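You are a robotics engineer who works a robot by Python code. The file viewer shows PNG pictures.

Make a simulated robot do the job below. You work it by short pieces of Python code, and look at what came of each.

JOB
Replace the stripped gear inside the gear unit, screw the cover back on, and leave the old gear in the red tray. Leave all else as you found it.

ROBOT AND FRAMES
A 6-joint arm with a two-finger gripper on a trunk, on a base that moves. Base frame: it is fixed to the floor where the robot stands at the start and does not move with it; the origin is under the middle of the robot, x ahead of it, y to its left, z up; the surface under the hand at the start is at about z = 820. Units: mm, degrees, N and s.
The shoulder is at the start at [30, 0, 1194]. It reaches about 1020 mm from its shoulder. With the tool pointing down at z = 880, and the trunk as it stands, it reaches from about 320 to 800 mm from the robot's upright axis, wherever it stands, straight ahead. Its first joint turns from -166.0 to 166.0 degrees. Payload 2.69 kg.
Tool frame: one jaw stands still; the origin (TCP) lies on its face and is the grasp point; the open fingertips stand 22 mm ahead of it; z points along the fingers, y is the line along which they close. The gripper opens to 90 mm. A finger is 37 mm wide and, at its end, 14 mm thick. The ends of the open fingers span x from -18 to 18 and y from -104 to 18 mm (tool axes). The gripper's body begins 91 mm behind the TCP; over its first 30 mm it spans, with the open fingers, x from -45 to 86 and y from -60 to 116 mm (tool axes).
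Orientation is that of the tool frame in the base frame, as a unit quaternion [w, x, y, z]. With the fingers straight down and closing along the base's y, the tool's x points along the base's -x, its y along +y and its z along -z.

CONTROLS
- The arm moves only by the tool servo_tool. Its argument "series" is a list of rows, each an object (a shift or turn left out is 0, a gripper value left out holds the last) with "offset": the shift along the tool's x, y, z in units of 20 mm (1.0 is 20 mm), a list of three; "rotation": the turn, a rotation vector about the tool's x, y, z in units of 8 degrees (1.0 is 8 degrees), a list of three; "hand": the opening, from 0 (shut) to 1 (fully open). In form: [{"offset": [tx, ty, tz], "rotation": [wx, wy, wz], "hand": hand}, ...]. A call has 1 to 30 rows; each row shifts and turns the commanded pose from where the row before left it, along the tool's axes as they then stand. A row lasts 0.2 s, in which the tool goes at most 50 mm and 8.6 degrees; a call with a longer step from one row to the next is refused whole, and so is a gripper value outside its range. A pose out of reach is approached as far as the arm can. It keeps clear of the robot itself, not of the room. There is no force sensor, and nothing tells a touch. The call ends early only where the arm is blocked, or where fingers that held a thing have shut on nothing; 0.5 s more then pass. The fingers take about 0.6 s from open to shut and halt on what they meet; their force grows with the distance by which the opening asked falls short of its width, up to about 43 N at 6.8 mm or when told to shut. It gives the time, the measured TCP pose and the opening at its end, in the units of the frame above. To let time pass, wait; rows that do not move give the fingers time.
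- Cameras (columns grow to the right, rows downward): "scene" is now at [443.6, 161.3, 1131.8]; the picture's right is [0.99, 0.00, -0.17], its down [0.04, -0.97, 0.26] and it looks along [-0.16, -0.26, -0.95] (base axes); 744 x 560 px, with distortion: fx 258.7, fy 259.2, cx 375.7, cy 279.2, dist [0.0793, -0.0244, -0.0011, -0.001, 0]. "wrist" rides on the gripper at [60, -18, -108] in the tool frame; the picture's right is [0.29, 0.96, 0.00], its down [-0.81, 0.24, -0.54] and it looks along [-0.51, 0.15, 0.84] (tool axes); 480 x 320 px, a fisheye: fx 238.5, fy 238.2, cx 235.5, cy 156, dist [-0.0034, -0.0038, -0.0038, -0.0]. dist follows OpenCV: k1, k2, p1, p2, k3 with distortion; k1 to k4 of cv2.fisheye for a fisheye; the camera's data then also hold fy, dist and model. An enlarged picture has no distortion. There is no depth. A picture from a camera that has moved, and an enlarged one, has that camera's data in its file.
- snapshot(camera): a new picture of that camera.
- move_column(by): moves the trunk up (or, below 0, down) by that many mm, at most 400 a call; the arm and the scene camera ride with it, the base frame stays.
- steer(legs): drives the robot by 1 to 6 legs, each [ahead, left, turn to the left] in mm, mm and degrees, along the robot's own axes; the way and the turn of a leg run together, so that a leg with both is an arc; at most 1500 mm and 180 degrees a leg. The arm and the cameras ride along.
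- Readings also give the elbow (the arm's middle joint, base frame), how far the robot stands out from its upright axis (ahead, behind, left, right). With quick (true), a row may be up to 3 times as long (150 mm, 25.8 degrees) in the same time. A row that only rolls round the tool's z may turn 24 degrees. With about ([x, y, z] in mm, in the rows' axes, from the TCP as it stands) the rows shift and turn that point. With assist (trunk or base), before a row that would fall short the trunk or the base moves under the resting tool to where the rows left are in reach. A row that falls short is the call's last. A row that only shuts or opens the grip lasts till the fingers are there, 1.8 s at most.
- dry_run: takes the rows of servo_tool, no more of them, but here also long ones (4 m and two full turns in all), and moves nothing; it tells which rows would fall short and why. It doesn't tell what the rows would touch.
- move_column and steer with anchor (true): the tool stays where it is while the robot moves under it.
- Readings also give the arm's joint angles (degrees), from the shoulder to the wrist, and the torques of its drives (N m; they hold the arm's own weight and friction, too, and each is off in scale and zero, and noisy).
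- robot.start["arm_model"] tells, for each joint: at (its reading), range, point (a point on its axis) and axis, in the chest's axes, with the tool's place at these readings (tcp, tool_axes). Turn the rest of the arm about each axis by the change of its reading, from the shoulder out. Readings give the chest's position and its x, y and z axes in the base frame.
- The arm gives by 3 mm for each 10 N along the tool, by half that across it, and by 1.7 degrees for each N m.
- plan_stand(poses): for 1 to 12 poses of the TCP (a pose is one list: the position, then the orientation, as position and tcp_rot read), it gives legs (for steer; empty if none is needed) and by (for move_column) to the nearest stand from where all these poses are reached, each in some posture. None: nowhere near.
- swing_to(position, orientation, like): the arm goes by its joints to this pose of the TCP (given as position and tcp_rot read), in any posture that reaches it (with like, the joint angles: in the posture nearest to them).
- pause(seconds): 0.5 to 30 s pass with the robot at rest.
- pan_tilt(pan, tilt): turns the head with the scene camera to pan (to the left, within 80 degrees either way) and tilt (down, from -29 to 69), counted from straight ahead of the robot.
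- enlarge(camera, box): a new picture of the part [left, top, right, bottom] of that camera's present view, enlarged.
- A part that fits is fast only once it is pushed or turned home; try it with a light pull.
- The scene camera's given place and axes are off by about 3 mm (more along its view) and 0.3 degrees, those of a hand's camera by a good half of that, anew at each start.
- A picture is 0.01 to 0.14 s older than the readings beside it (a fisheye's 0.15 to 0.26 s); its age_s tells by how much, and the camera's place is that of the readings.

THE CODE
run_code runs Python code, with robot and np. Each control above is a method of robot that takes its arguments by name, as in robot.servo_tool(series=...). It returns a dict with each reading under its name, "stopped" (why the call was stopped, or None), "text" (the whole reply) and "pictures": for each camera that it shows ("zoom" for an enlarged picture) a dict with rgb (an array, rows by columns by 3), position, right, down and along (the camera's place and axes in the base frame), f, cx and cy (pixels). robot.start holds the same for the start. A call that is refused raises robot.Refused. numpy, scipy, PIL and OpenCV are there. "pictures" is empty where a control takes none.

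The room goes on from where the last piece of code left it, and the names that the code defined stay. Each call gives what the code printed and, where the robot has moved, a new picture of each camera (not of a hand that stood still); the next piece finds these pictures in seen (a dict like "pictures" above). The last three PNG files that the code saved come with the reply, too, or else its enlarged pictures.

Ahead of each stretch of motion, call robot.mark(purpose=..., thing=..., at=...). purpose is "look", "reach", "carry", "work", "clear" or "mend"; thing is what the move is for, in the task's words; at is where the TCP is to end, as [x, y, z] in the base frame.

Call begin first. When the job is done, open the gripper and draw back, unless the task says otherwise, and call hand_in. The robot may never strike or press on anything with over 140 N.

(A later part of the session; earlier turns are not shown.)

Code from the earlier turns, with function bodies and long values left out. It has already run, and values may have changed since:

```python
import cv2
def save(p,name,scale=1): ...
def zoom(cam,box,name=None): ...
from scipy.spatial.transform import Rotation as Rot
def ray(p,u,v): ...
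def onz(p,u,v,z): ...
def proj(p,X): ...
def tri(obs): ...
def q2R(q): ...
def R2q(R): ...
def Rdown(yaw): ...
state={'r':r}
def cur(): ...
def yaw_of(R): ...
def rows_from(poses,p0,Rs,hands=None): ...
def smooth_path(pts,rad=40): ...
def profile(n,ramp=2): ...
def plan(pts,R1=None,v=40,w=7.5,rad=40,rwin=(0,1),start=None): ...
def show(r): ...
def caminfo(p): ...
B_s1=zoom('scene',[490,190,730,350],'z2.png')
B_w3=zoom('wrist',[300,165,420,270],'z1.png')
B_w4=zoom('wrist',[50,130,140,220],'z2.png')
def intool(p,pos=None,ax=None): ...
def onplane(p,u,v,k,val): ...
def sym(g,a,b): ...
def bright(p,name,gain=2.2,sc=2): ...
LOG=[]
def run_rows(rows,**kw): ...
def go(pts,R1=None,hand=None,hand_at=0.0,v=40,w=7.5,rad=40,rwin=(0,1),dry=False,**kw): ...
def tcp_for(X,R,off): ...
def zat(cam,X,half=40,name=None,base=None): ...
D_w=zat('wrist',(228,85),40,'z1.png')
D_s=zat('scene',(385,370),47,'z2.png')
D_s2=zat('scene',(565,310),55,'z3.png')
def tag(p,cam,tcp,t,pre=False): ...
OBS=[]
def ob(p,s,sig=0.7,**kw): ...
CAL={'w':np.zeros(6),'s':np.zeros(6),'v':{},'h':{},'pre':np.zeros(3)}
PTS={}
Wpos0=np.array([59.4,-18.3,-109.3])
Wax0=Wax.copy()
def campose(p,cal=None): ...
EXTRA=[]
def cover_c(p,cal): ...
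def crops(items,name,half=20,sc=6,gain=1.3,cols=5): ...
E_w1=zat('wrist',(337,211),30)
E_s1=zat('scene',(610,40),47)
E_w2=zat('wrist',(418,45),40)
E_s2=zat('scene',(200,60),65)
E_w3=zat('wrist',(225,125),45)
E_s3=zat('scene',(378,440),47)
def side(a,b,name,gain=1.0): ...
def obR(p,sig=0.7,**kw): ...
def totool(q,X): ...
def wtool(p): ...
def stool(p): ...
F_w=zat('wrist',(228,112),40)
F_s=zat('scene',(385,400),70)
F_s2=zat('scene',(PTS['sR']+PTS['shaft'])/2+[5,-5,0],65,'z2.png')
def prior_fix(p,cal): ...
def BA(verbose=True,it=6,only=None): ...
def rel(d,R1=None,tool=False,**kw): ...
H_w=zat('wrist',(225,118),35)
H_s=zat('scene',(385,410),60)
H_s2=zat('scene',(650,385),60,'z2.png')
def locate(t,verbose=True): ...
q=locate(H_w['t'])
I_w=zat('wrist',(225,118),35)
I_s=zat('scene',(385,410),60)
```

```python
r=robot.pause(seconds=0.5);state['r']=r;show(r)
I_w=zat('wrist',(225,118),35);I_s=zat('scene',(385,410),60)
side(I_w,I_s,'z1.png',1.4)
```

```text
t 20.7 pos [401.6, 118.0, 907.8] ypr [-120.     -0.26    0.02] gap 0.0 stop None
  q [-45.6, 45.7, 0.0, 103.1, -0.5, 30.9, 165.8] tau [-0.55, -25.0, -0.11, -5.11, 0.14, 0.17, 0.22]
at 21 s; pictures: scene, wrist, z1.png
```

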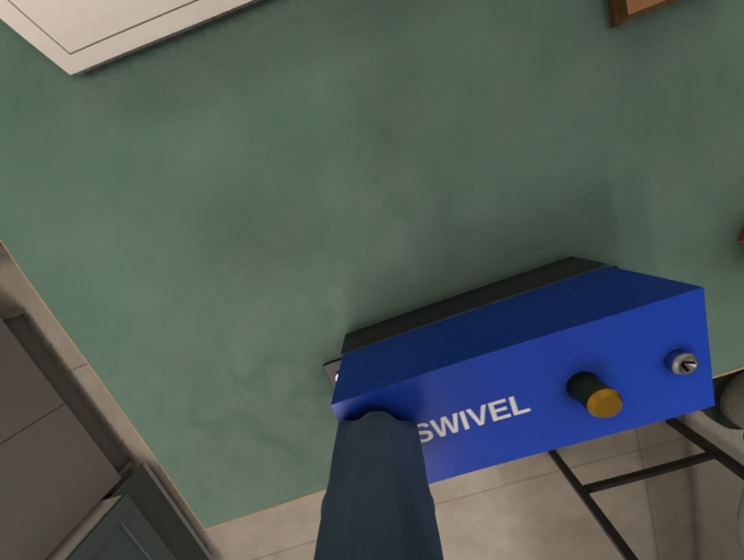

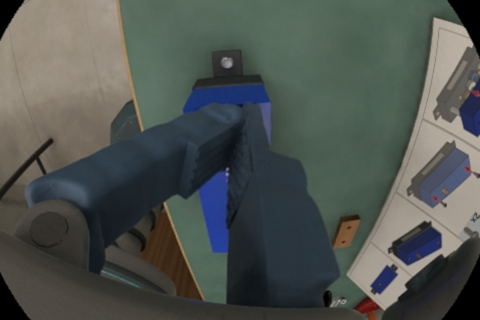

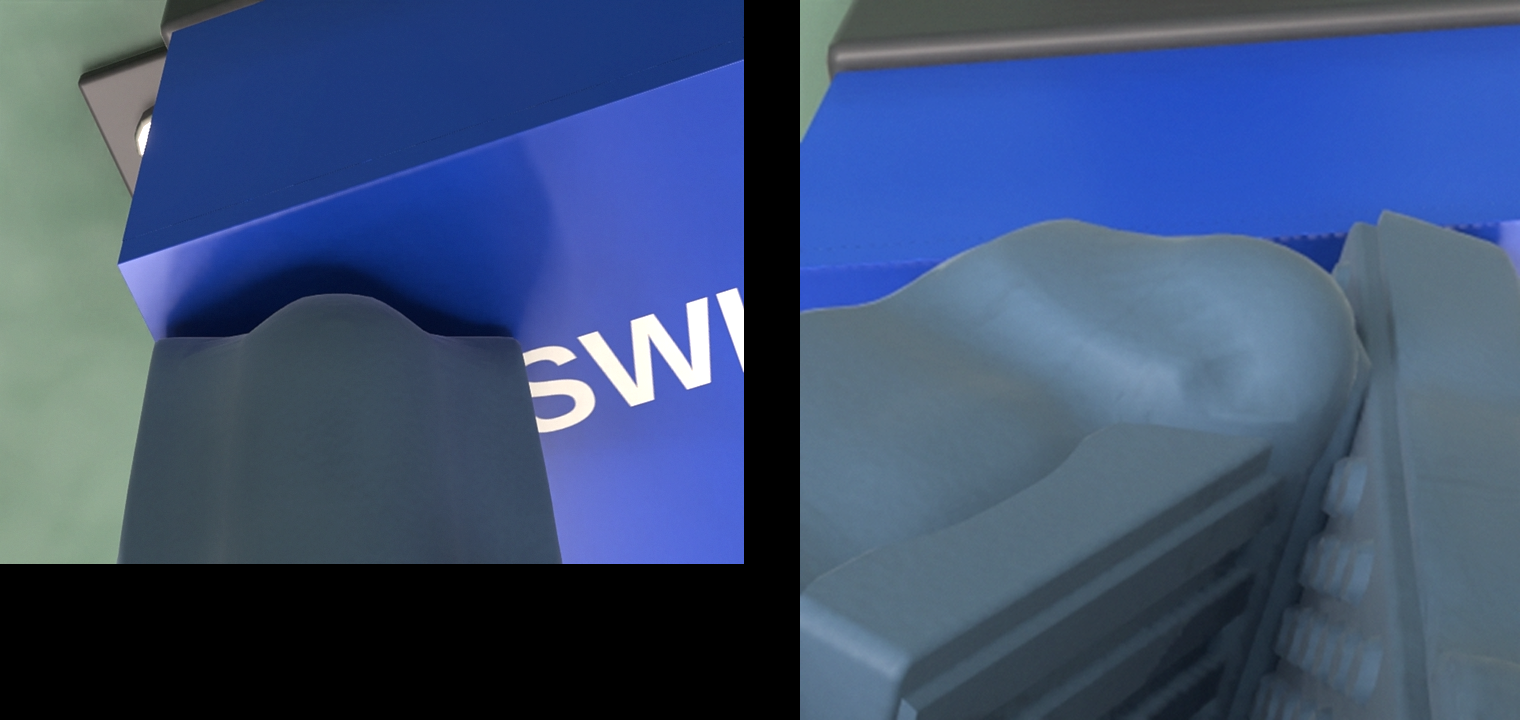

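```python
# commanded pose = E * raw (integrated rows); E is fitted to the readings
state['raw']=state['cmd'];state['E']=(np.zeros(3),Rot.identity());LOG=[dict(p=p,R=R,r=r,free=True) for p,R,r in LOG];LOG[-1]['free']=False
C0=np.array([400.,0,900])
def applyE(p,R,E=None):
    t,Q=E or state['E'];return Q.apply(p-C0)+C0+t,Q*R
def fitE(last=40,verbose=True):
    L=[l for l in LOG if l['free']][-last:]
    def res(x):
        out=[]
        for l in L:
            p,R=applyE(l['p'],l['R'],(x[:3],Rot.from_rotvec(x[3:],degrees=True)))
            out+=[(p-l['r']['position'])/0.5,(R*q2R(l['r']['tcp_rot']).inv()).as_rotvec(degrees=True)/0.08]
        return np.concatenate(out)
    x=np.zeros(6)
    for k in range(2):
        f=res(x);J=np.array([(res(x+e*1e-4)-f)/1e-4 for e in np.eye(6)]).T;x=x+np.linalg.lstsq(J,-f,rcond=None)[0]
    state['E']=(x[:3],Rot.from_rotvec(x[3:],degrees=True));state['cmd']=applyE(*state['raw'])
    if verbose: print('E',x,'rms',np.sqrt((res(x).reshape(-1,6)**2).mean(0))*[.5,.5,.5,.08,.08,.08])
def run_rows(rows,free=True,quiet=False,**kw):
    ab=np.array(kw.get('about',[0,0,0]),float)
    for i in range(0,len(rows),30):
        part=rows[i:i+30]
        r=robot.servo_tool(series=part,**kw);state['r']=r
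        p,R=state['raw']
        for row in part:
            p=p+R.apply(ab+np.array(row.get('offset',[0,0,0]),float)*20);R=R*Rot.from_rotvec(np.array(row.get('rotation',[0,0,0]),float)*8,degrees=True);p=p-R.apply(ab)
        state['raw']=(p,R);state['cmd']=applyE(p,R);LOG.append(dict(p=p,R=R,r=r,free=free and not r['stopped']))
        if r['stopped']: print('STOPPED',r['text']);break
    p,R=state['cmd'];P,Rm=cur()
    if not quiet: show(r);print('  cmd',p,yaw_of(R),'meas-cmd',P-p,(Rm*R.inv()).as_rotvec(degrees=True))
    return r
fitE()
p,R=state['cmd']
T=[505,-670,1000]
go([p+[0,0,130],[470,-300,1040],T],Rdown(-26),dry=True,rad=90,rwin=(0.06,1),v=48)
robot.mark(purpose='reach',thing='screwdriver',at=T)
r=go([p+[0,0,130],[470,-300,1040],T],Rdown(-26),hand=44,hand_at=0.05,rad=90,rwin=(0.06,1),v=48)
```

```text
E [ 1.17 -0.65 -0.15  0.01 -0.17  0.  ] rms [0.51 0.31 0.71 0.07 0.02 0.  ]
21 every row is in reach
t 26.0 pos [506.6, -670.5, 1000.4] ypr [-25.88   0.05  -0.22] gap 44.5 stop None
  q [38.7, 45.5, 0.0, 84.2, -0.2, 50.0, -12.9] tau [0.82, -29.56, -0.61, -9.02, -0.11, -0.24, 0.26]
  cmd [ 505. -670. 1000.] [-26.   0.  -0.] meas-cmd [ 1.6 -0.5  0.4] [-0.22  0.05  0.12]
at 26 s; pictures: scene, wrist
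```

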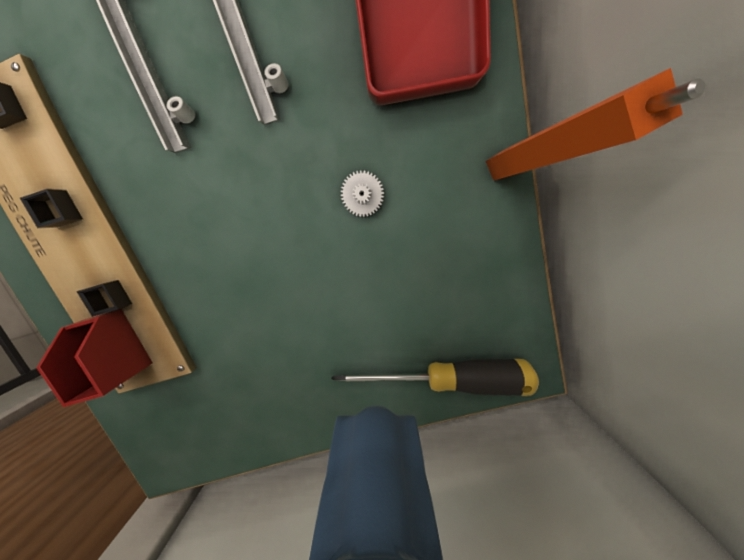

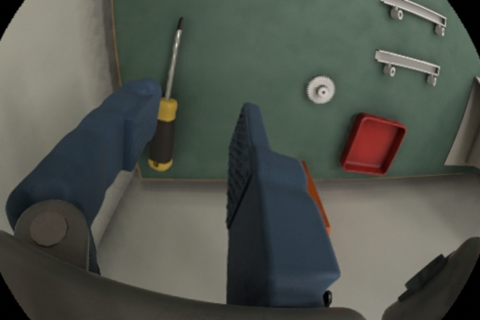

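```python
Smount=stool(D_s);Spos0=Smount['position'].copy();Sax0=np.array([Smount['right'],Smount['down'],Smount['along']])
CAL['m']=np.zeros(6)
_campose_old=campose
def campose(p,cal=None):
    cal=cal or CAL
    if p.get('pre'): return _campose_old(p,cal)
    P,R=p['est'];d=cal['v'].get(p['t'],np.zeros(6))
    P2=P+d[:3];R2=Rot.from_rotvec(d[3:],degrees=True)*R
    if p['cam']=='wrist':
        pos=Wpos0+cal['w'][:3];ax=Rot.from_rotvec(cal['w'][3:],degrees=True).apply(Wax0)
    else:
        pos,ax=MOUNT[p['head']];e=cal['h'].get(p['head'],np.zeros(6))
        pos=pos+e[:3]@ax;ax=Rot.from_rotvec(e[3:]@ax,degrees=True).apply(ax)
    q={k:p[k] for k in ('f','cx','cy','fy','dist','model','rgb') if k in p};q['position']=P2+R2.apply(pos);q['right'],q['down'],q['along']=R2.apply(ax);q['P']=P2;q['R']=R2
    return q
MOUNT={-1:(Spos0,Sax0)};state['head']=-1
def blend(a,b,k=0.5): return a[0]*(1-k)+b[0]*k, Rot.from_rotvec((b[1]*a[1].inv()).as_rotvec()*k)*a[1]
def stamp(p,cam):
    p['cam']=cam;p['tcp']=cur();p['raw']=state['raw'];p['t']=state['r']['time_s'];p['head']=state['head'];p['est']=blend(cur(),state['cmd'],0.4);return p
for p in [D_w,D_s,D_s2,E_w1,E_s1,E_w2,E_s2,E_w3,E_s3,F_w,F_s,F_s2,H_w,H_s,H_s2,I_w,I_s]:
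    p['raw']=p['cmd'];p['head']=-1;p['est']=blend(p['tcp'],applyE(*p['raw']),0.7)
def snap(cam): return stamp(robot.snapshot(camera=cam)['pictures'][cam],cam)
def zat(cam,X,half=40,name=None):
    if len(X)==3: u,v=proj(campose(snap(cam)),X)
    else: u,v=X
    H,Wd=(320,480) if cam=='wrist' else (560,744)
    hx=half if cam=='wrist' else half*744/564
    box=[max(0,u-hx),max(0,v-half),min(Wd,u+hx),min(H,v+half)]
    p=stamp(zoom(cam,[int(round(x)) for x in box]),cam)
    if name: save(p,name,2 if cam=='wrist' else 1.5)
    return p
def BA(verbose=True,it=6,only=None):
    cnt={}
    for o in OBS: cnt[o[1]]=cnt.get(o[1],0)+1
    names=sorted(n for n in cnt if cnt[n]>1);use=[o for o in OBS if cnt[o[1]]>1]
    ts=sorted({o[0]['t'] for o in use});hs=sorted({(o[0]['t'] if o[0].get('pre') else o[0]['head']) for o in use if o[0]['cam']=='scene'})
    for n in names:
        if n not in PTS: PTS[n]=tri([(campose(o[0]),o[2],o[3]) for o in use if o[1]==n])[0]
    groups={}
    for o in use: groups.setdefault(id(o[0]),[]).append(o)
    def unpack(x):
        cal={'w':x[:6],'s':x[6:12],'pre':x[12:15]};i=15
        cal['v']={t:x[i+6*k:i+6*k+6] for k,t in enumerate(ts)};i+=6*len(ts)
        cal['h']={t:x[i+6*k:i+6*k+6] for k,t in enumerate(hs)};i+=6*len(hs)
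        return cal,{n:x[i+3*k:i+3*k+3] for k,n in enumerate(names)}
    def res(x):
        cal,pts=unpack(x);out=[]
        for g in groups.values():
            q=campose(g[0][0],cal);uv=np.atleast_2d(proj(q,[pts[o[1]] for o in g]))
            out.append(((uv-[[o[2],o[3]] for o in g])/np.array([[o[4]] for o in g])).ravel())
        out+= [(Wax0@cal['w'][:3])/[1.5,1.5,4],cal['w'][3:]/.17,cal['s']/[2.5,2.5,6,.3,.3,.3],cal['pre']/[.7,.7,.1]]
        out+=[cal['v'][t]/[.45,.45,.45,.1,.1,.1] for t in ts]+[cal['h'][t]/([.5,.5,.5,.12,.12,.12] if t>0 else [2,2,3,.25,.25,.25]) for t in hs]
        for f in EXTRA: out.append(np.atleast_1d(f(pts,cal)))
        return np.concatenate(out)
    x=np.concatenate([CAL['w'],CAL['s'],CAL['pre']]+[CAL['v'].get(t,np.zeros(6)) for t in ts]+[CAL['h'].get(t,np.zeros(6)) for t in hs]+[PTS[n] for n in names])
    for k in range(it):
        f=res(x);J=np.array([(res(x+e*1e-4)-f)/1e-4 for e in np.eye(len(x))]).T
        wt=np.ones(len(f)) if k==0 else (1+(f/2.5)**2)**-.25
        dx=np.linalg.lstsq(J*wt[:,None],-f*wt,rcond=None)[0];x=x+dx
        if k>0 and np.abs(dx).max()<0.03: break
    f=res(x);cal,pts=unpack(x)
    for k in('v','h'): CAL[k].update(cal.pop(k))
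    CAL.update(cal);PTS.update(pts)
    cs,ps=unpack(np.sqrt(np.diag(np.linalg.pinv(J.T@J))))
    if verbose:
        print('chi2',f@f,'n',len(f)-len(x));print('w',CAL['w'],cs['w']);print('h',CAL['h'][state['head']] if state['head'] in CAL['h'] else None)
        for n in names:
            if only is None or n in only: print(n,pts[n],ps[n])
        for t in ts[-3:]: print('view',t,CAL['v'][t])
        i=0
        for g in groups.values():
            for o in g:
                if np.abs(f[i:i+2]).max()>2.5: print('big',o[1],o[0]['t'],o[0]['cam'],f[i:i+2])
                i+=2
S4=snap('scene');W4=snap('wrist')
J_s=zat('scene',(455,380),95);J_w=zat('wrist',(165,100),88)
J_s2=zat('scene',(362,193),47);J_w2=zat('wrist',(321,90),27)
J_s3=zat('scene',(365,378),40);J_w3=zat('wrist',(180,32),27)
side(J_w,J_s,'z1.png',1.5);side(J_w2,J_s2,'z2.png',1.2);side(J_w3,J_s3,'z3.png',2)
```

```text
at 26 s; pictures: z1.png, z2.png, z3.png
```

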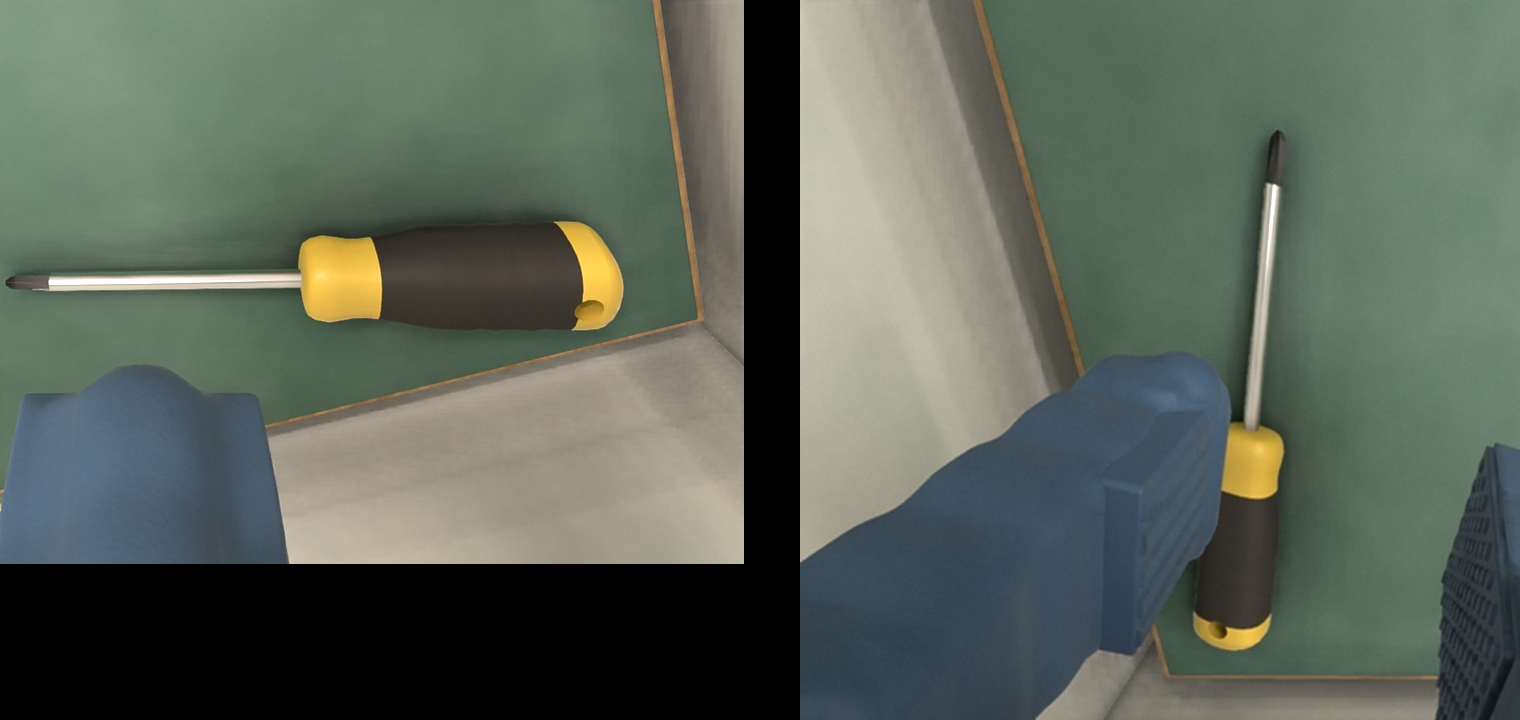

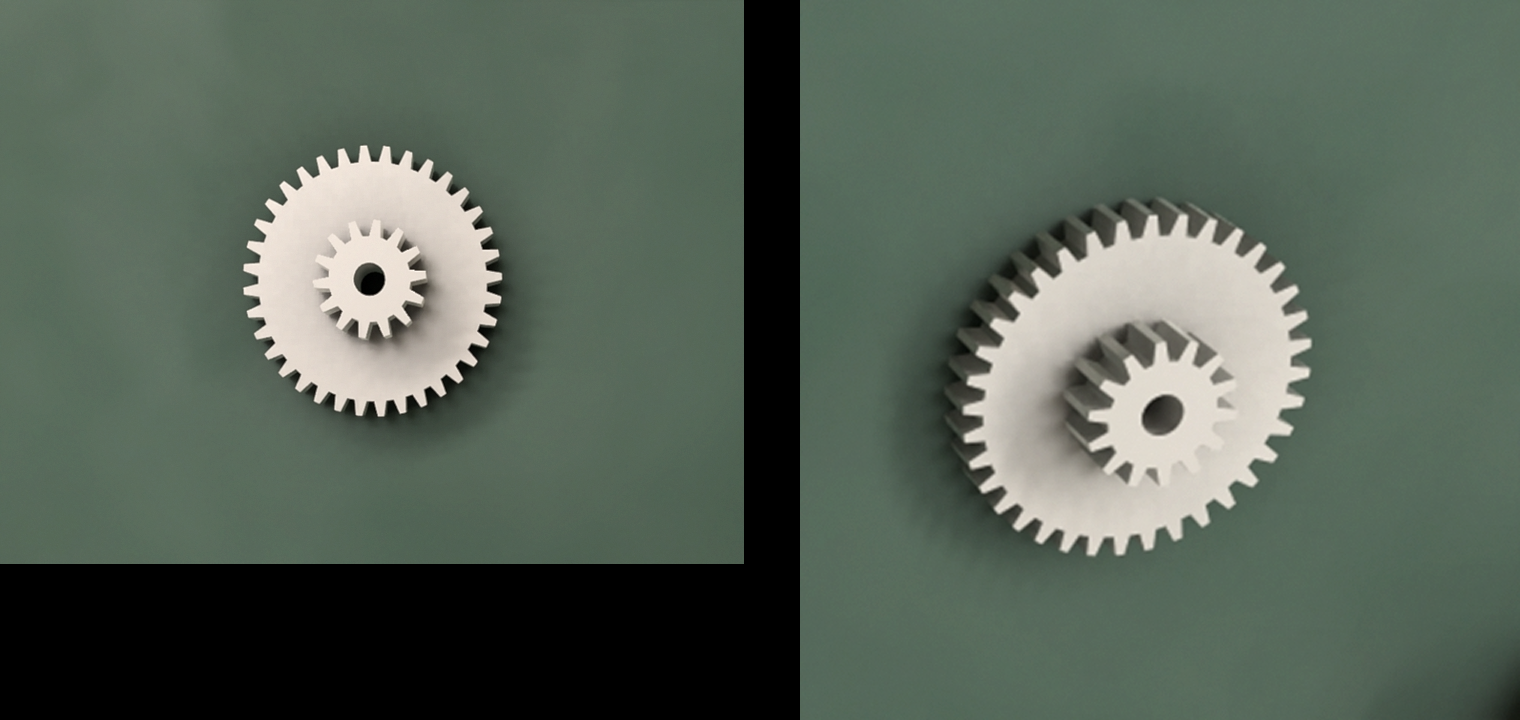

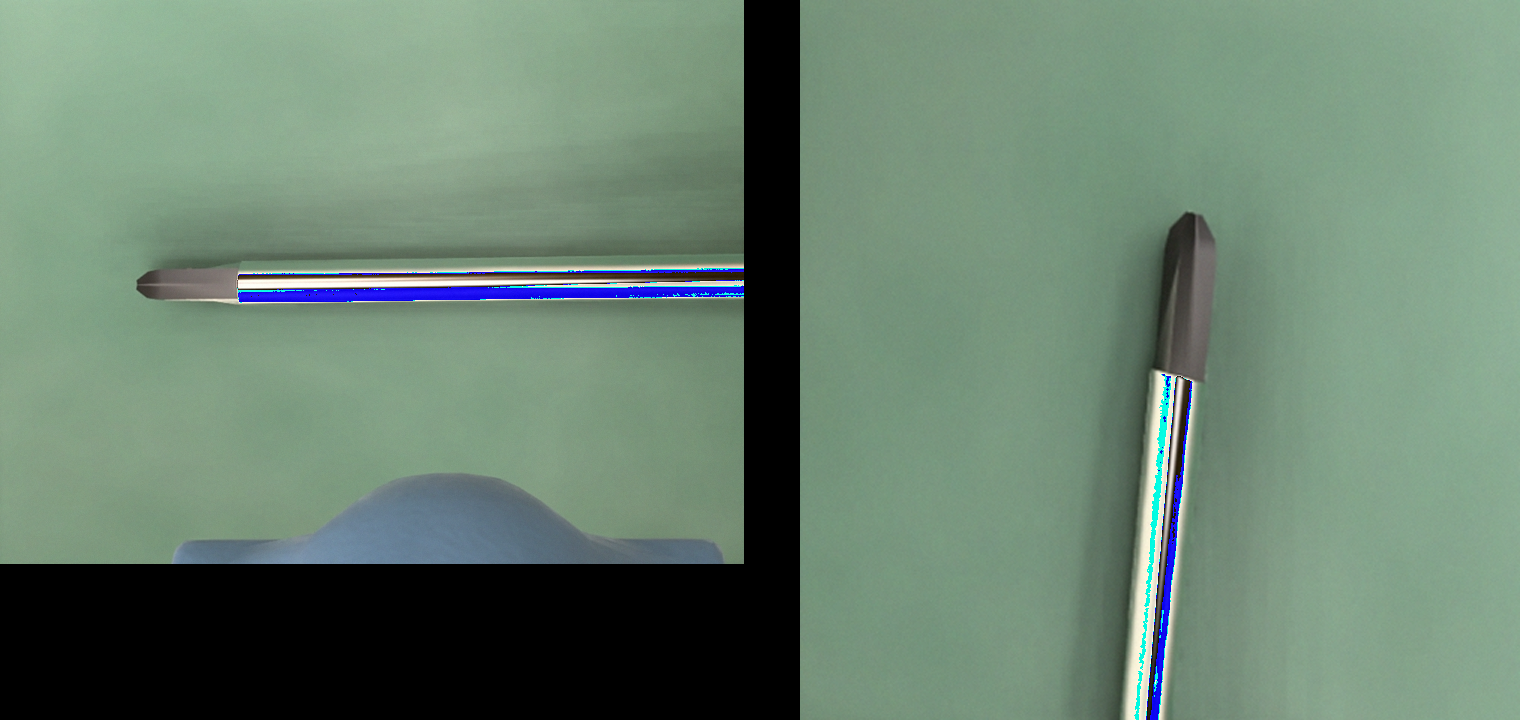

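```python
def side(a,b,name,gain=1.0):
    A=cv2.resize(a['rgb'],None,fx=1.5,fy=1.5,interpolation=cv2.INTER_CUBIC);B=b['rgb']
    H=max(A.shape[0],B.shape[0]);im=np.zeros((H,800+A.shape[1],3),np.uint8);im[:B.shape[0],:B.shape[1]]=B;im[:A.shape[0],800:]=A
    save(np.clip(im*float(gain),0,255).astype(np.uint8),name)
ob(J_s2,1,spare=(369,279));obR(J_w2,spare=(1162.5,415));ob(B_s1,1,1,spare=(132,187),tcorner=(371,423));ob(B_w4,1,1,spare=(371,155))
ob(J_s3,1,1.5,dtip=(137,286));obR(J_w3,1.5,dtip=(1193,213))
ob(J_s,1,1,tcorner=(703,321));obR(J_w,1,tcorner=(1167,678))
ob(J_s,1,3,dhole=(590,310));obR(J_w,2,dhole=(1217,630))
BA(only=['sL','sR','cLF','spare','dtip','tcorner','dhole'])
qs,qw=campose(J_s),campose(J_w)
def R_(u,v): return ((u-800+.5)/1.5-.5,(v+.5)/1.5-.5)
def plane(q,a,b):
    o,d1=ray(q,*a);_,d2=ray(q,*b);n=np.cross(d1,d2);return o,n/np.linalg.norm(n)
def line2(pl1,pl2,near):
    d=np.cross(pl1[1],pl2[1]);d/=np.linalg.norm(d)
    X=np.linalg.solve(np.array([pl1[1],pl2[1],d]),[pl1[1]@pl1[0],pl2[1]@pl2[0],d@near]);return X,d
X,d=line2(plane(qs,(50,283),(300,278)),plane(qw,R_(1273,186),R_(1252.5,428)),PTS['dtip']);d*=np.sign(d[0]);print(X,d,np.degrees(np.arctan2(d[1],d[0])),np.degrees(np.arcsin(d[2])))
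def along_r(q,uv,X,d):
    o,v=ray(q,*uv);n=np.cross(d,v);n/=np.linalg.norm(n)
    s=np.linalg.lstsq(np.array([d,-v]).T,o-X,rcond=None)[0][0];return round(s,1),round((o-X)@n,1)
for uv in [(300,269),(300,288),(320,236),(330,322),(360,239),(365,318),(378,237),(440,225),(440,329),(500,224),(500,330),(560,222),(575,330),(600,235),(610,320)]: print(uv,along_r(qs,uv,X,d))
for uv in [(1283,450),(1278,490),(1279,540),(1272,615),(1194,612),(1230,649)]: print(uv,along_r(qw,R_(*uv),X,d))
print('peg3 tip',tri([(campose(S4),696,88),(campose(B_s1),680,320)]),'top corner',tri([(campose(S4),622,94),(campose(B_s1),611,288)]),onz(campose(S4),486,162,811),onz(campose(S4),494,181,811))
# wall corner: vertical line in both cameras
print('wall corner',line2(plane(qs,(712,332),(744,366)),plane(campose(W4),(137,178),(98,241)),PTS['tcorner']))
print('right edge',onz(qs,267,432,811),onz(campose(S4),147,497,811),onz(qw,*R_(977,0),811),'far edge',onz(campose(S4),517,0,811))
```

```text
chi2 127.04627834941715 n 72
w [-1.99  1.99  3.16  0.   -0.04  0.18] [0.67 0.65 0.94 0.1  0.09 0.08]
h [-0.78  0.53 -0.07 -0.01  0.16  0.  ]
cLF [425.7  127.6  884.62] [0.56 0.54 0.91]
dhole [ 603.04 -795.72  850.38] [1.62 2.65 3.21]
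dtip [ 429.02 -719.17  825.35] [0.87 0.94 1.29]
sL [398.39 120.2  888.55] [0.59 0.55 0.91]
sR [378.58   2.38 888.56] [0.6  0.58 0.91]
spare [ 542.11 -567.65  837.57] [0.67 0.74 1.07]
tcorner [ 647.06 -848.62  818.85] [1.23 1.99 1.97]
view 18.8 [ 0.12 -0.16  0.22  0.21 -0.02 -0.13]
view 19.6 [ 0.34  0.17  1.09  0.03 -0.03 -0.03]
view 26.0 [-0.06 -0.07  0.06 -0.02  0.    0.03]
big sL 17.6 wrist [ 0.12 -3.49]
big shaft 17.6 scene [ 3.34 -0.84]
big sL 18.8 wrist [-0.38  2.66]
big shaft 18.8 scene [-2.6   0.78]
[ 428.87 -719.64  824.89] [ 0.92 -0.37  0.07] -22.05679268885984 3.9393865018544565
(300, 269) (np.float64(102.1), np.float64(2.9))
(300, 288) (np.float64(101.5), np.float64(-3.2))
(320, 236) (np.float64(109.8), np.float64(13.4))
(330, 322) (np.float64(110.4), np.float64(-13.9))
(360, 239) (np.float64(123.2), np.float64(12.1))
(365, 318) (np.float64(122.0), np.float64(-12.9))
(378, 237) (np.float64(129.3), np.float64(12.7))
(440, 225) (np.float64(150.4), np.float64(16.1))
(440, 329) (np.float64(145.6), np.float64(-16.5))
(500, 224) (np.float64(170.2), np.float64(15.9))
(500, 330) (np.float64(164.5), np.float64(-17.1))
(560, 222) (np.float64(189.9), np.float64(16.1))
(575, 330) (np.float64(187.9), np.float64(-17.4))
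(600, 235) (np.float64(202.0), np.float64(11.6))
(610, 320) (np.float64(199.4), np.float64(-14.6))
(1283, 450) (np.float64(108.9), np.float64(12.6))
(1278, 490) (np.float64(126.5), np.float64(12.3))
(1279, 540) (np.float64(149.4), np.float64(15.0))
(1272, 615) (np.float64(187.9), np.float64(15.5))
(1194, 612) (np.float64(189.1), np.float64(-18.3))
(1230, 649) (np.float64(208.7), np.float64(-1.7))
peg3 tip (array([ 658.29, -598.59,  964.41]), [0.012577246312319346, 0.012577246312466817]) top corner (array([ 647.95, -589.85,  950.62]), [0.07266535780417373, 0.07266535780391545]) [ 653.91 -591.9   811.  ] [ 655.18 -610.24  811.  ]
wall corner (array([ 652.53, -865.96,  817.59]), array([-0.02, -0.08,  1.  ]))
right edge [ 482.31 -830.61  811.  ] [ 149.43 -768.76  811.  ] [ 378.73 -808.18  811.  ] far edge [ 711.51 -495.39  811.  ]
at 26 s; pictures: none, as the robot has not moved
```

```python
def settle():
    r=robot.pause(seconds=0.5);state['r']=r;p,R=state['raw'];LOG.append(dict(p=p,R=R,r=r,free=LOG[-1]['free']));return r
show(settle())
def track(pa,pb,u,v,half=20,rng=15):
    A=cv2.getRectSubPix(cv2.cvtColor(pa['rgb'],cv2.COLOR_RGB2GRAY),(2*half+1,)*2,(u,v));B=cv2.getRectSubPix(cv2.cvtColor(pb['rgb'],cv2.COLOR_RGB2GRAY),(2*(half+rng)+1,)*2,(u,v))
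    m=cv2.matchTemplate(B,A,cv2.TM_CCOEFF_NORMED);j,i=np.unravel_index(m.argmax(),m.shape)
    def sp(a,b,c): return 0.5*(a-c)/(a-2*b+c)
    di=sp(*m[j,i-1:i+2]) if 0<i<2*rng else 0;dj=sp(*m[j-1:j+2,i]) if 0<j<2*rng else 0
    return u+i+di-rng,v+j+dj-rng
new={id(J_s):zat('scene',(455,380),95),id(J_w):zat('wrist',(165,100),88),id(J_s2):zat('scene',(362,193),47),id(J_w2):zat('wrist',(321,90),27),id(J_s3):zat('scene',(365,378),40),id(J_w3):zat('wrist',(180,32),27)}
for i,(p,n,u,v,sg) in enumerate(OBS):
    if id(p) in new:
        u2,v2=track(p,new[id(p)],u,v);print(p['cam'],n,round(u2-u,1),round(v2-v,1));OBS[i]=(new[id(p)],n,u2,v2,sg)
OBS[:]=[o for o in OBS if not(o[0] is F_w or o[0] is H_w)]
BA(only=['sL','sR','cLF','spare','dtip','tcorner'])
K_w=zat('wrist',(420,270),60,'z1.png');g=wtool(K_w);print(K_w['f'],K_w['cx'],K_w['cy'],proj(g,[0,90,-161]))
piv=np.array([0,90,-161.])
g=wtool(B_w3)
for uv in [(300,220),(350,208),(420,222),(478,258)]:
    o,dd=ray(g,*uv);s=(piv-o)@dd;print(uv,o+s*dd,np.linalg.norm(o+s*dd-piv))
```

```text
t 26.5 pos [506.6, -670.7, 1000.4] ypr [-25.88   0.05  -0.22] gap 44.5 stop None
  q [38.7, 45.5, 0.0, 84.2, -0.2, 50.0, -12.9] tau [0.79, -29.91, -0.37, -8.08, -0.12, -0.21, 0.25]
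scene spare -0.6 -0.7
wrist spare -13.2 -2.8
scene dtip -0.7 -0.5
wrist dtip -12.6 -2.3
scene tcorner -0.1 -0.1
wrist tcorner -2.4 -0.5
scene dhole -0.3 -0.2
wrist dhole -3.2 -0.8
chi2 186.98535041506065 n 66
w [-1.87  0.8   3.61 -0.3  -0.02  0.16] [0.69 0.66 0.94 0.11 0.09 0.08]
h [-0.71  0.54 -0.76 -0.12  0.08 -0.03]
cLF [425.77 127.65 885.4 ] [0.57 0.54 0.92]
dtip [ 428.22 -720.38  824.86] [0.87 0.95 1.32]
sL [398.37 120.19 889.3 ] [0.6  0.55 0.91]
sR [378.8   2.6 889.3] [0.6  0.58 0.91]
spare [ 542.2  -567.78  835.03] [0.68 0.74 1.07]
tcorner [ 647.96 -851.58  816.41] [1.25 2.01 2.  ]
view 18.8 [ 0.    0.18 -0.24 -0.01 -0.   -0.  ]
view 19.6 [ 0.36  0.29  0.91 -0.04 -0.02 -0.02]
view 26.5 [ 0.01 -0.07  0.04  0.02  0.01  0.04]
big sh2 17.6 wrist [-2.52  0.17]
big spare 26.5 scene [7.32 1.89]
big spare 26.5 wrist [ 7.99 -2.19]
254.1 -65.1 -65.1 [-63010.98 -74006.7 ]
(300, 220) [ 25.2   41.13 -66.68] 109.18016849430315
(350, 208) [ 28.29  44.35 -66.9 ] 108.35070913981535
(420, 222) [ 29.4   50.76 -68.  ] 105.13475185817111
(478, 258) [ 28.06  57.32 -69.81] 100.84934125552223
at 27 s; pictures: scene, wrist, z1.png
```

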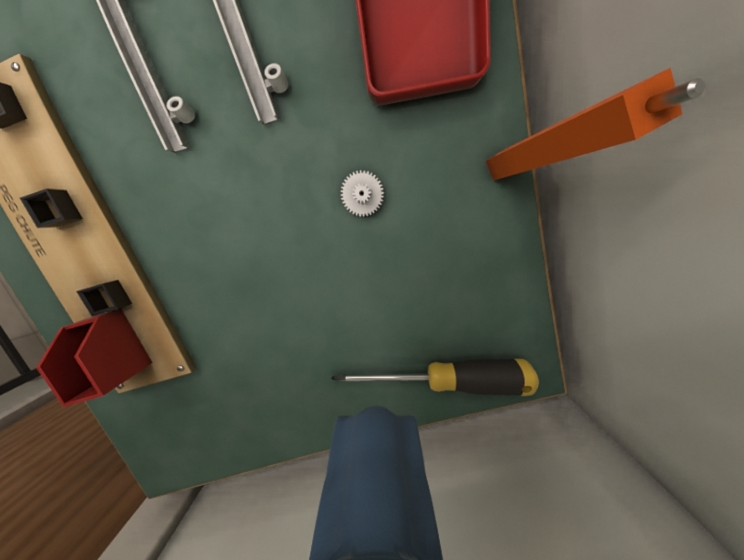

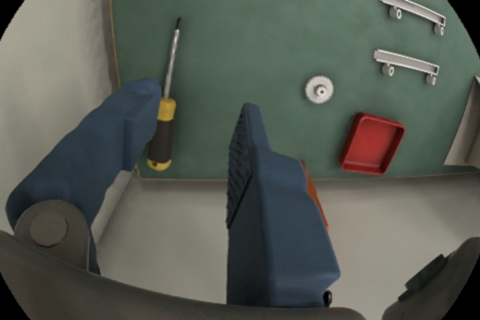

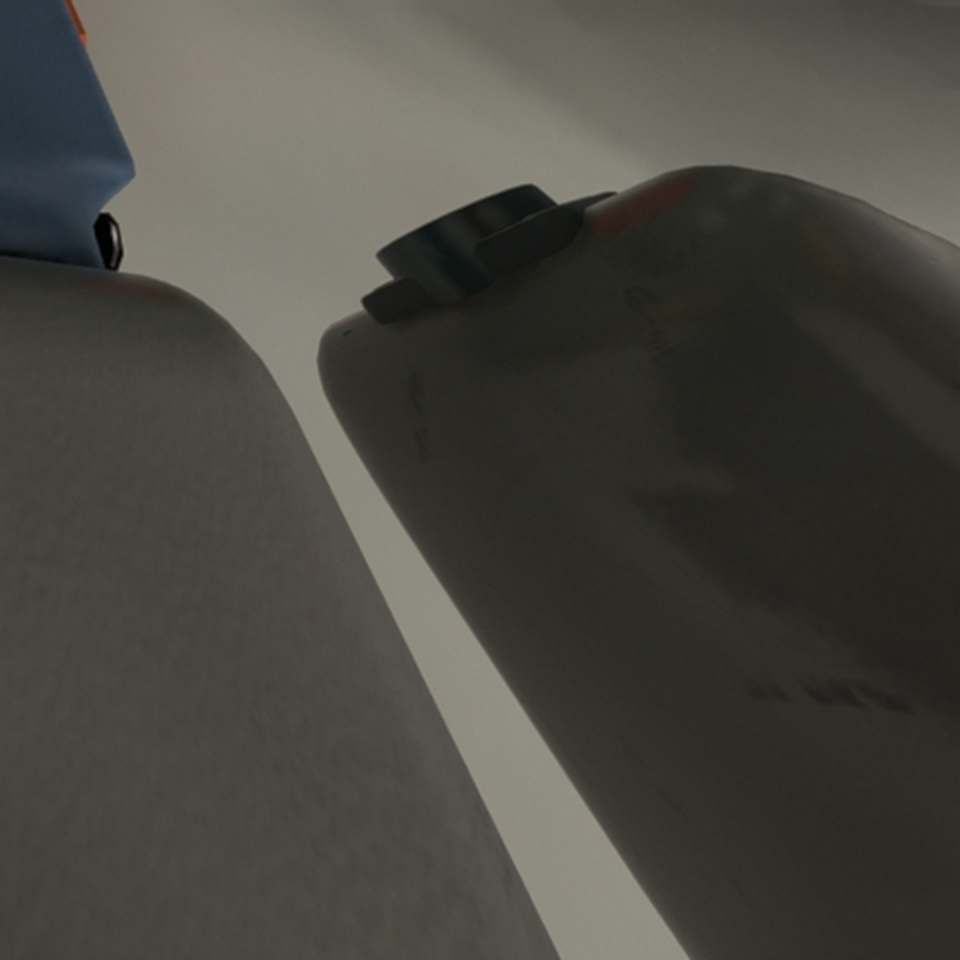

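```python
MOUNT[-2]=MOUNT[-1]
for p in [D_s,D_s2,E_s1,E_s2,E_s3]: p['head']=-2
def headlink(p,cal):
    e=cal['h'][-2]-cal['h'][-1]
    return [e[0]/.1,(e[1]+np.radians(e[3])*89)/.1,(e[2]+np.radians(e[3])*25)/.1,e[3]/.6,e[4]/.05,e[5]/.05]
EXTRA.append(headlink)
BA(only=['sL','sR','cLF','spare','dtip','tcorner']);print(CAL['h'][-2])
J2={k:new[id(v)] for k,v in dict(s=J_s,w=J_w,s2=J_s2,w2=J_w2,s3=J_s3,w3=J_w3).items()}
crops([(p,n,u,v) for p,n,u,v,sg in OBS if n in('spare','dtip','tcorner')],'z1.png',half=24,sc=5)
```

```text
chi2 58.17775674653249 n 72
w [-0.72  1.41  2.46 -0.2  -0.18  0.17] [0.67 0.66 0.91 0.11 0.09 0.08]
h [-0.52  0.71 -1.01 -0.38  0.09  0.05]
cLF [425.29 127.92 885.15] [0.56 0.53 0.89]
dtip [ 428.26 -720.15  827.3 ] [0.86 0.96 1.44]
sL [397.71 120.41 889.02] [0.59 0.53 0.89]
sR [377.88   2.2  889.01] [0.6  0.57 0.89]
spare [ 541.57 -568.6   837.25] [0.68 0.74 1.17]
tcorner [ 646.12 -849.67  820.66] [1.3  2.07 2.12]
view 18.8 [ 0.36 -0.02 -0.54 -0.02 -0.02 -0.  ]
view 19.6 [ 0.68  0.11  0.55 -0.05 -0.05 -0.02]
view 26.5 [ 0.06  0.03 -0.02  0.03 -0.    0.03]
[-0.59  0.03 -1.22  0.06  0.    0.03]
at 27 s; pictures: z1.png
```

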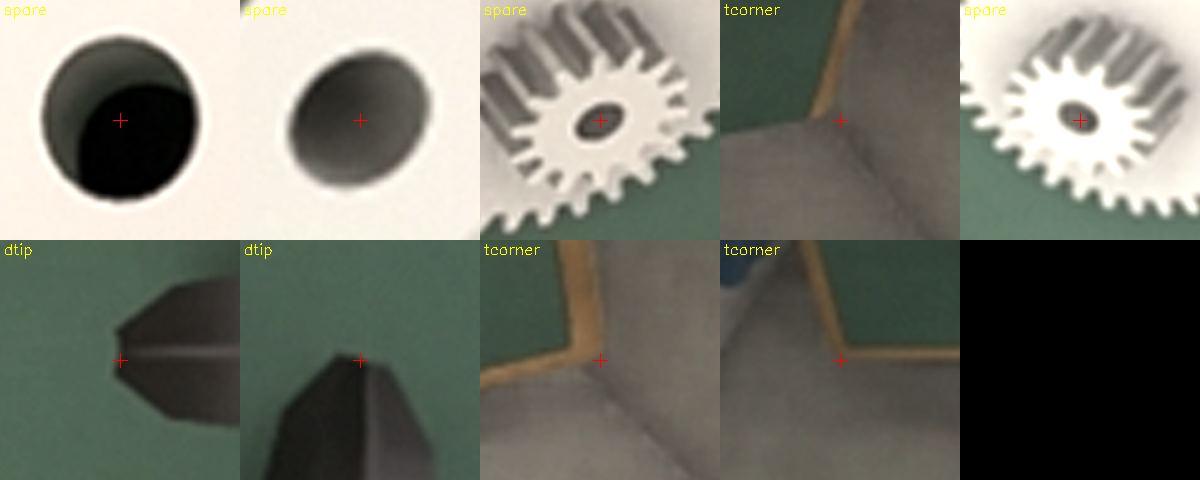

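```python
qs,qw=campose(J2['s']),campose(J2['w'])
a=track(J_w,J2['w'],*R_(1273,186));b=track(J_w,J2['w'],*R_(1252.5,428),half=8);print(a,R_(1273,186),b,R_(1252.5,428))
DX,Dd=line2(plane(qs,(49.7,282.8),(299.7,278.3)),plane(qw,a,b),PTS['dtip']);Dd*=np.sign(Dd[0]);print(DX,Dd,np.degrees(np.arctan2(Dd[1],Dd[0])),np.degrees(np.arcsin(Dd[2])))
for uv in [(300,269),(300,288),(320,236),(330,322),(440,225),(440,329),(500,224),(500,330),(560,222),(575,330)]: print(uv,along_r(qs,uv,DX,Dd))
for uv in [(1283,450),(1279,540),(1272,615),(1194,612),(1230,649)]: print(uv,along_r(qw,np.array(R_(*uv))+[-3.2,-.8],DX,Dd))
fitE()
# own arm model for planning postures
AM=robot.start['arm_model']
def fk(q,r=None):
    r=r or state['r'];T=np.eye(4);pts=[]
    for i in range(7):
        pts.append((T@np.r_[AM['point'][i],1])[:3])
        ax=np.array(AM['axis'][i])
        if np.linalg.norm(ax)<.5: continue
        M=np.eye(4);M[:3,:3]=Rot.from_rotvec(ax/np.linalg.norm(ax)*np.radians(q[i]-AM['at'][i])).as_matrix();M[:3,3]=np.array(AM['point'][i])-M[:3,:3]@AM['point'][i];T=T@M
    C=np.array(r['chest axes']).T;c=np.array(r['chest position'])
    P=C@(T@np.r_[AM['tcp'],1])[:3]+c;R=Rot.from_matrix(C@T[:3,:3]@np.array(AM['tool_axes']).T)
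    return P,R,np.array([C@x+c for x in pts])
def ik(P,R,q0):
    q=np.array(q0,float);idx=[0,1,3,4,5,6]
    def res(q):
        p,Rr,_=fk(q);return np.r_[p-P,(Rr*R.inv()).as_rotvec()*200]
    for k in range(30):
        f=res(q)
        if np.abs(f).max()<.05: break
        J=np.array([(res(q+np.eye(7)[i]*1e-3)-f)/1e-3 for i in idx]).T;d=np.linalg.lstsq(J,-f,rcond=None)[0];q[idx]+=d*min(1,15/np.abs(d).max())
    return q
def trace(poses,q0=None,step=1):
    q=np.array(q0 if q0 is not None else state['r']['joint angles'],float);lo,hi=np.array(AM['range']).T;out=[]
    for i,(P,R) in enumerate(poses):
        q=ik(P,R,q);out.append(q)
        if step and (i%step==0 or i==len(poses)-1): print(i,np.round(P),np.round(q),'wrist',np.round(fk(q)[2][5]),'elbow',np.round(fk(q)[2][3]),'LIMIT' if ((q<lo)|(q>hi)).any() else '')
    return out
def Rx(a): return Rot.from_euler('x',a,degrees=True)
def Ry(a): return Rot.from_euler('y',a,degrees=True)
def Rz(a): return Rot.from_euler('z',a,degrees=True)
dyaw=np.degrees(np.arctan2(Dd[1],Dd[0]))
Rg1=Rdown(dyaw)*Rx(5);Tg1=tcp_for(DX+158*Dd,Rg1,[0,-18.5,10.5]);print(Tg1)
ps=plan([Tg1-Rg1.apply([0,0,110]),Tg1],Rg1,start=state['cmd'],v=25,rad=60,rwin=(0,.6));qq=trace(ps,step=4)
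for b in (-10,5):
    Rp=Rdown(180+b)*Rx(5);ps2=plan([Tg1+[-10,10,190],[430,-270,1040],[320,215,1000],[320,215,846]],Rp,start=(Tg1,Rg1));
    print('b',b);qh=ik(np.array([290,200,840.]),Rz(b)*Rot.from_matrix(np.array([[0,0,1],[0,-1,0],[1,0,0]]).T),[-80,50,0,110,-80,80,0]);print(np.round(qh),fk(qh)[2][[3,5]])
    qh=ik(np.array([290,200,840.]),Rz(b)*Rot.from_matrix(np.array([[0,0,1],[0,-1,0],[1,0,0]]).T),[-80,50,0,110,80,80,-150]);print(np.round(qh),fk(qh)[2][[3,5]])
    print(np.round(ik(np.array([320,215,846.]),Rp,[-55,45,0,100,0,30,-120])))
```

```text
(np.float64(311.13023712734383), np.float64(123.05435072382289)) (315.1666666666667, 123.83333333333333) (np.float64(298.0698943436146), np.float64(284.5979649523894)) (301.5, 285.1666666666667)
[ 428.13 -720.53  826.97] [ 0.92 -0.37  0.07] -22.0217108986766 4.137861063952468
(300, 269) (np.float64(102.2), np.float64(3.0))
(300, 288) (np.float64(101.6), np.float64(-3.1))
(320, 236) (np.float64(109.8), np.float64(13.5))
(330, 322) (np.float64(110.5), np.float64(-13.8))
(440, 225) (np.float64(150.3), np.float64(16.2))
(440, 329) (np.float64(145.6), np.float64(-16.3))
(500, 224) (np.float64(170.0), np.float64(16.1))
(500, 330) (np.float64(164.4), np.float64(-16.8))
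(560, 222) (np.float64(189.5), np.float64(16.3))
(575, 330) (np.float64(187.7), np.float64(-17.1))
(1283, 450) (np.float64(108.0), np.float64(12.6))
(1279, 540) (np.float64(148.2), np.float64(14.8))
(1272, 615) (np.float64(186.3), np.float64(15.2))
(1194, 612) (np.float64(187.4), np.float64(-18.3))
(1230, 649) (np.float64(206.8), np.float64(-1.9))
E [ 1.51 -1.   -0.16 -0.05 -0.14  0.08] rms [0.46 0.47 0.57 0.13 0.03 0.07]
[ 581.48 -761.68  847.22]
0 [ 510. -674.  998.] [ 38.  47.   0.  83.  -1.  51. -13.] wrist [ 511. -673. 1236.] elbow [ 265. -477. 1443.] 
4 [ 567. -734.  961.] [ 38.  61.   0.  60.  -4.  58. -13.] wrist [ 573. -720. 1198.] elbow [ 306. -508. 1357.] 
8 [ 582. -760.  869.] [ 39.  74.   0.  48.  -6.  57. -14.] wrist [ 590. -741. 1106.] elbow [ 325. -527. 1268.] 
10 [ 581. -762.  847.] [ 39.  76.   0.  46.  -6.  56. -14.] wrist [ 589. -742. 1084.] elbow [ 327. -530. 1251.] 
b -10
[-86.  84.   0.  85. -85.  91. -11.] [[  46.9   131.46 1199.96]
 [  55.62  241.38  839.98]]
[-86.  84.   0.  85. -85.  91. -11.] [[  46.9   131.46 1199.96]
 [  55.62  241.38  839.98]]
[ -57.   54.    0.   99.    5.   23. -117.]
b 5
[ -85.   82.    0.   97. -100.   90.   -1.] [[  48.93  130.87 1213.31]
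 [  52.9   179.3   839.96]]
[ -85.   82.    0.   97. -100.   90.   -1.] [[  48.93  130.87 1213.31]
 [  52.9   179.3   839.96]]
[ -57.   55.    0.   98.    7.   24. -135.]
at 27 s; pictures: none, as the robot has not moved
```

```python
Tg1=tcp_for(DX+158*Dd,Rg1,[0,-19.3,10.5])
DRIVER_HOME=(Tg1.copy(),Rg1)
go([Tg1-Rg1.apply([0,0,110]),Tg1],Rg1,v=25,rad=60,rwin=(0,.6),dry=True)
robot.mark(purpose='reach',thing='screwdriver',at=Tg1.tolist())
r=go([Tg1-Rg1.apply([0,0,110]),Tg1],Rg1,v=25,rad=60,rwin=(0,.6),hand=41)
```

```text
11 every row is in reach
t 29.3 pos [582.0, -761.5, 844.8] ypr [-22.19   2.21  -4.71] gap 41.1 stop None
  q [39.0, 75.8, 0.0, 46.9, -5.9, 56.1, -13.8] tau [1.41, -36.33, -0.91, -8.57, -0.12, -0.33, 0.13]
  cmd [ 581.78 -760.95  847.15] [-21.95   1.87  -4.64] meas-cmd [ 0.22 -0.55 -2.35] [-0.08  0.32 -0.27]
at 29 s; pictures: scene, wrist
```

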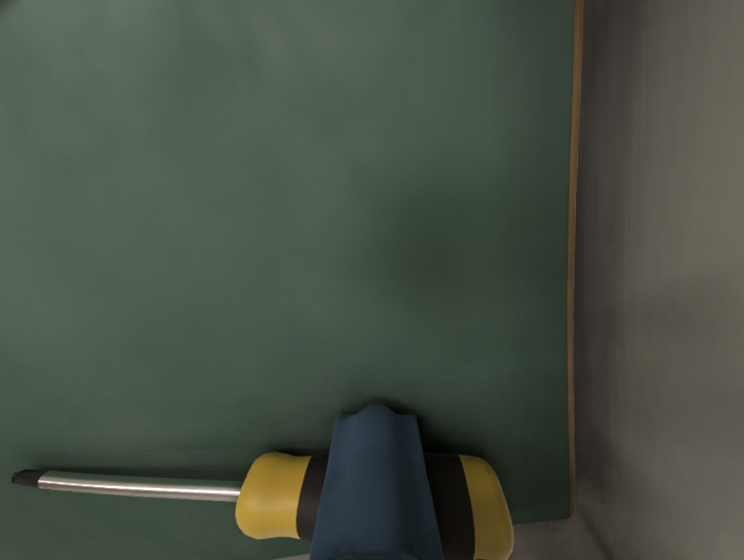

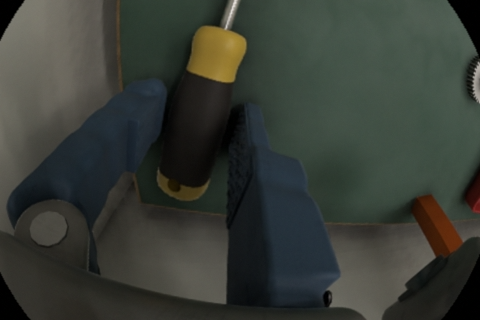

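```python
print([l['r']['head pan, tilt'] for l in LOG])
robot.mark(purpose='reach',thing='screwdriver',at=Tg1.tolist())
r=run_rows([{'offset':[0,-2/20,0],'hand':0.3},{'hand':0.0}],free=False);show(settle())
L_w=zat('wrist',(205,125),85);L_s=zat('scene',(378,470),90);side(L_w,L_s,'z1.png',2.0)
```

```text
[[0.1, 42.0], [0.1, 14.0], [0.1, 14.0], [0.1, 14.0], [0.1, 14.0], [0.1, 14.0], [0.1, 14.0]]
t 29.9 pos [580.0, -762.5, 847.0] ypr [-21.96   1.73  -4.68] gap 32.7 stop None
  q [39.2, 75.4, 0.0, 47.6, -5.8, 55.3, -14.2] tau [2.6, -34.46, -0.56, -8.72, -0.34, -0.25, 0.18]
  cmd [ 581.03 -762.79  847.32] [-21.95   1.87  -4.64] meas-cmd [-1.03  0.29 -0.32] [-0.05 -0.15 -0.01]
t 30.4 pos [580.3, -762.7, 846.8] ypr [-21.95   2.06  -4.62] gap 32.7 stop None
  q [39.1, 75.6, 0.0, 47.0, -5.8, 55.8, -14.1] tau [0.4, -36.55, -0.47, -9.04, -0.1, -0.42, 0.12]
at 30 s; pictures: scene, wrist, z1.png
```

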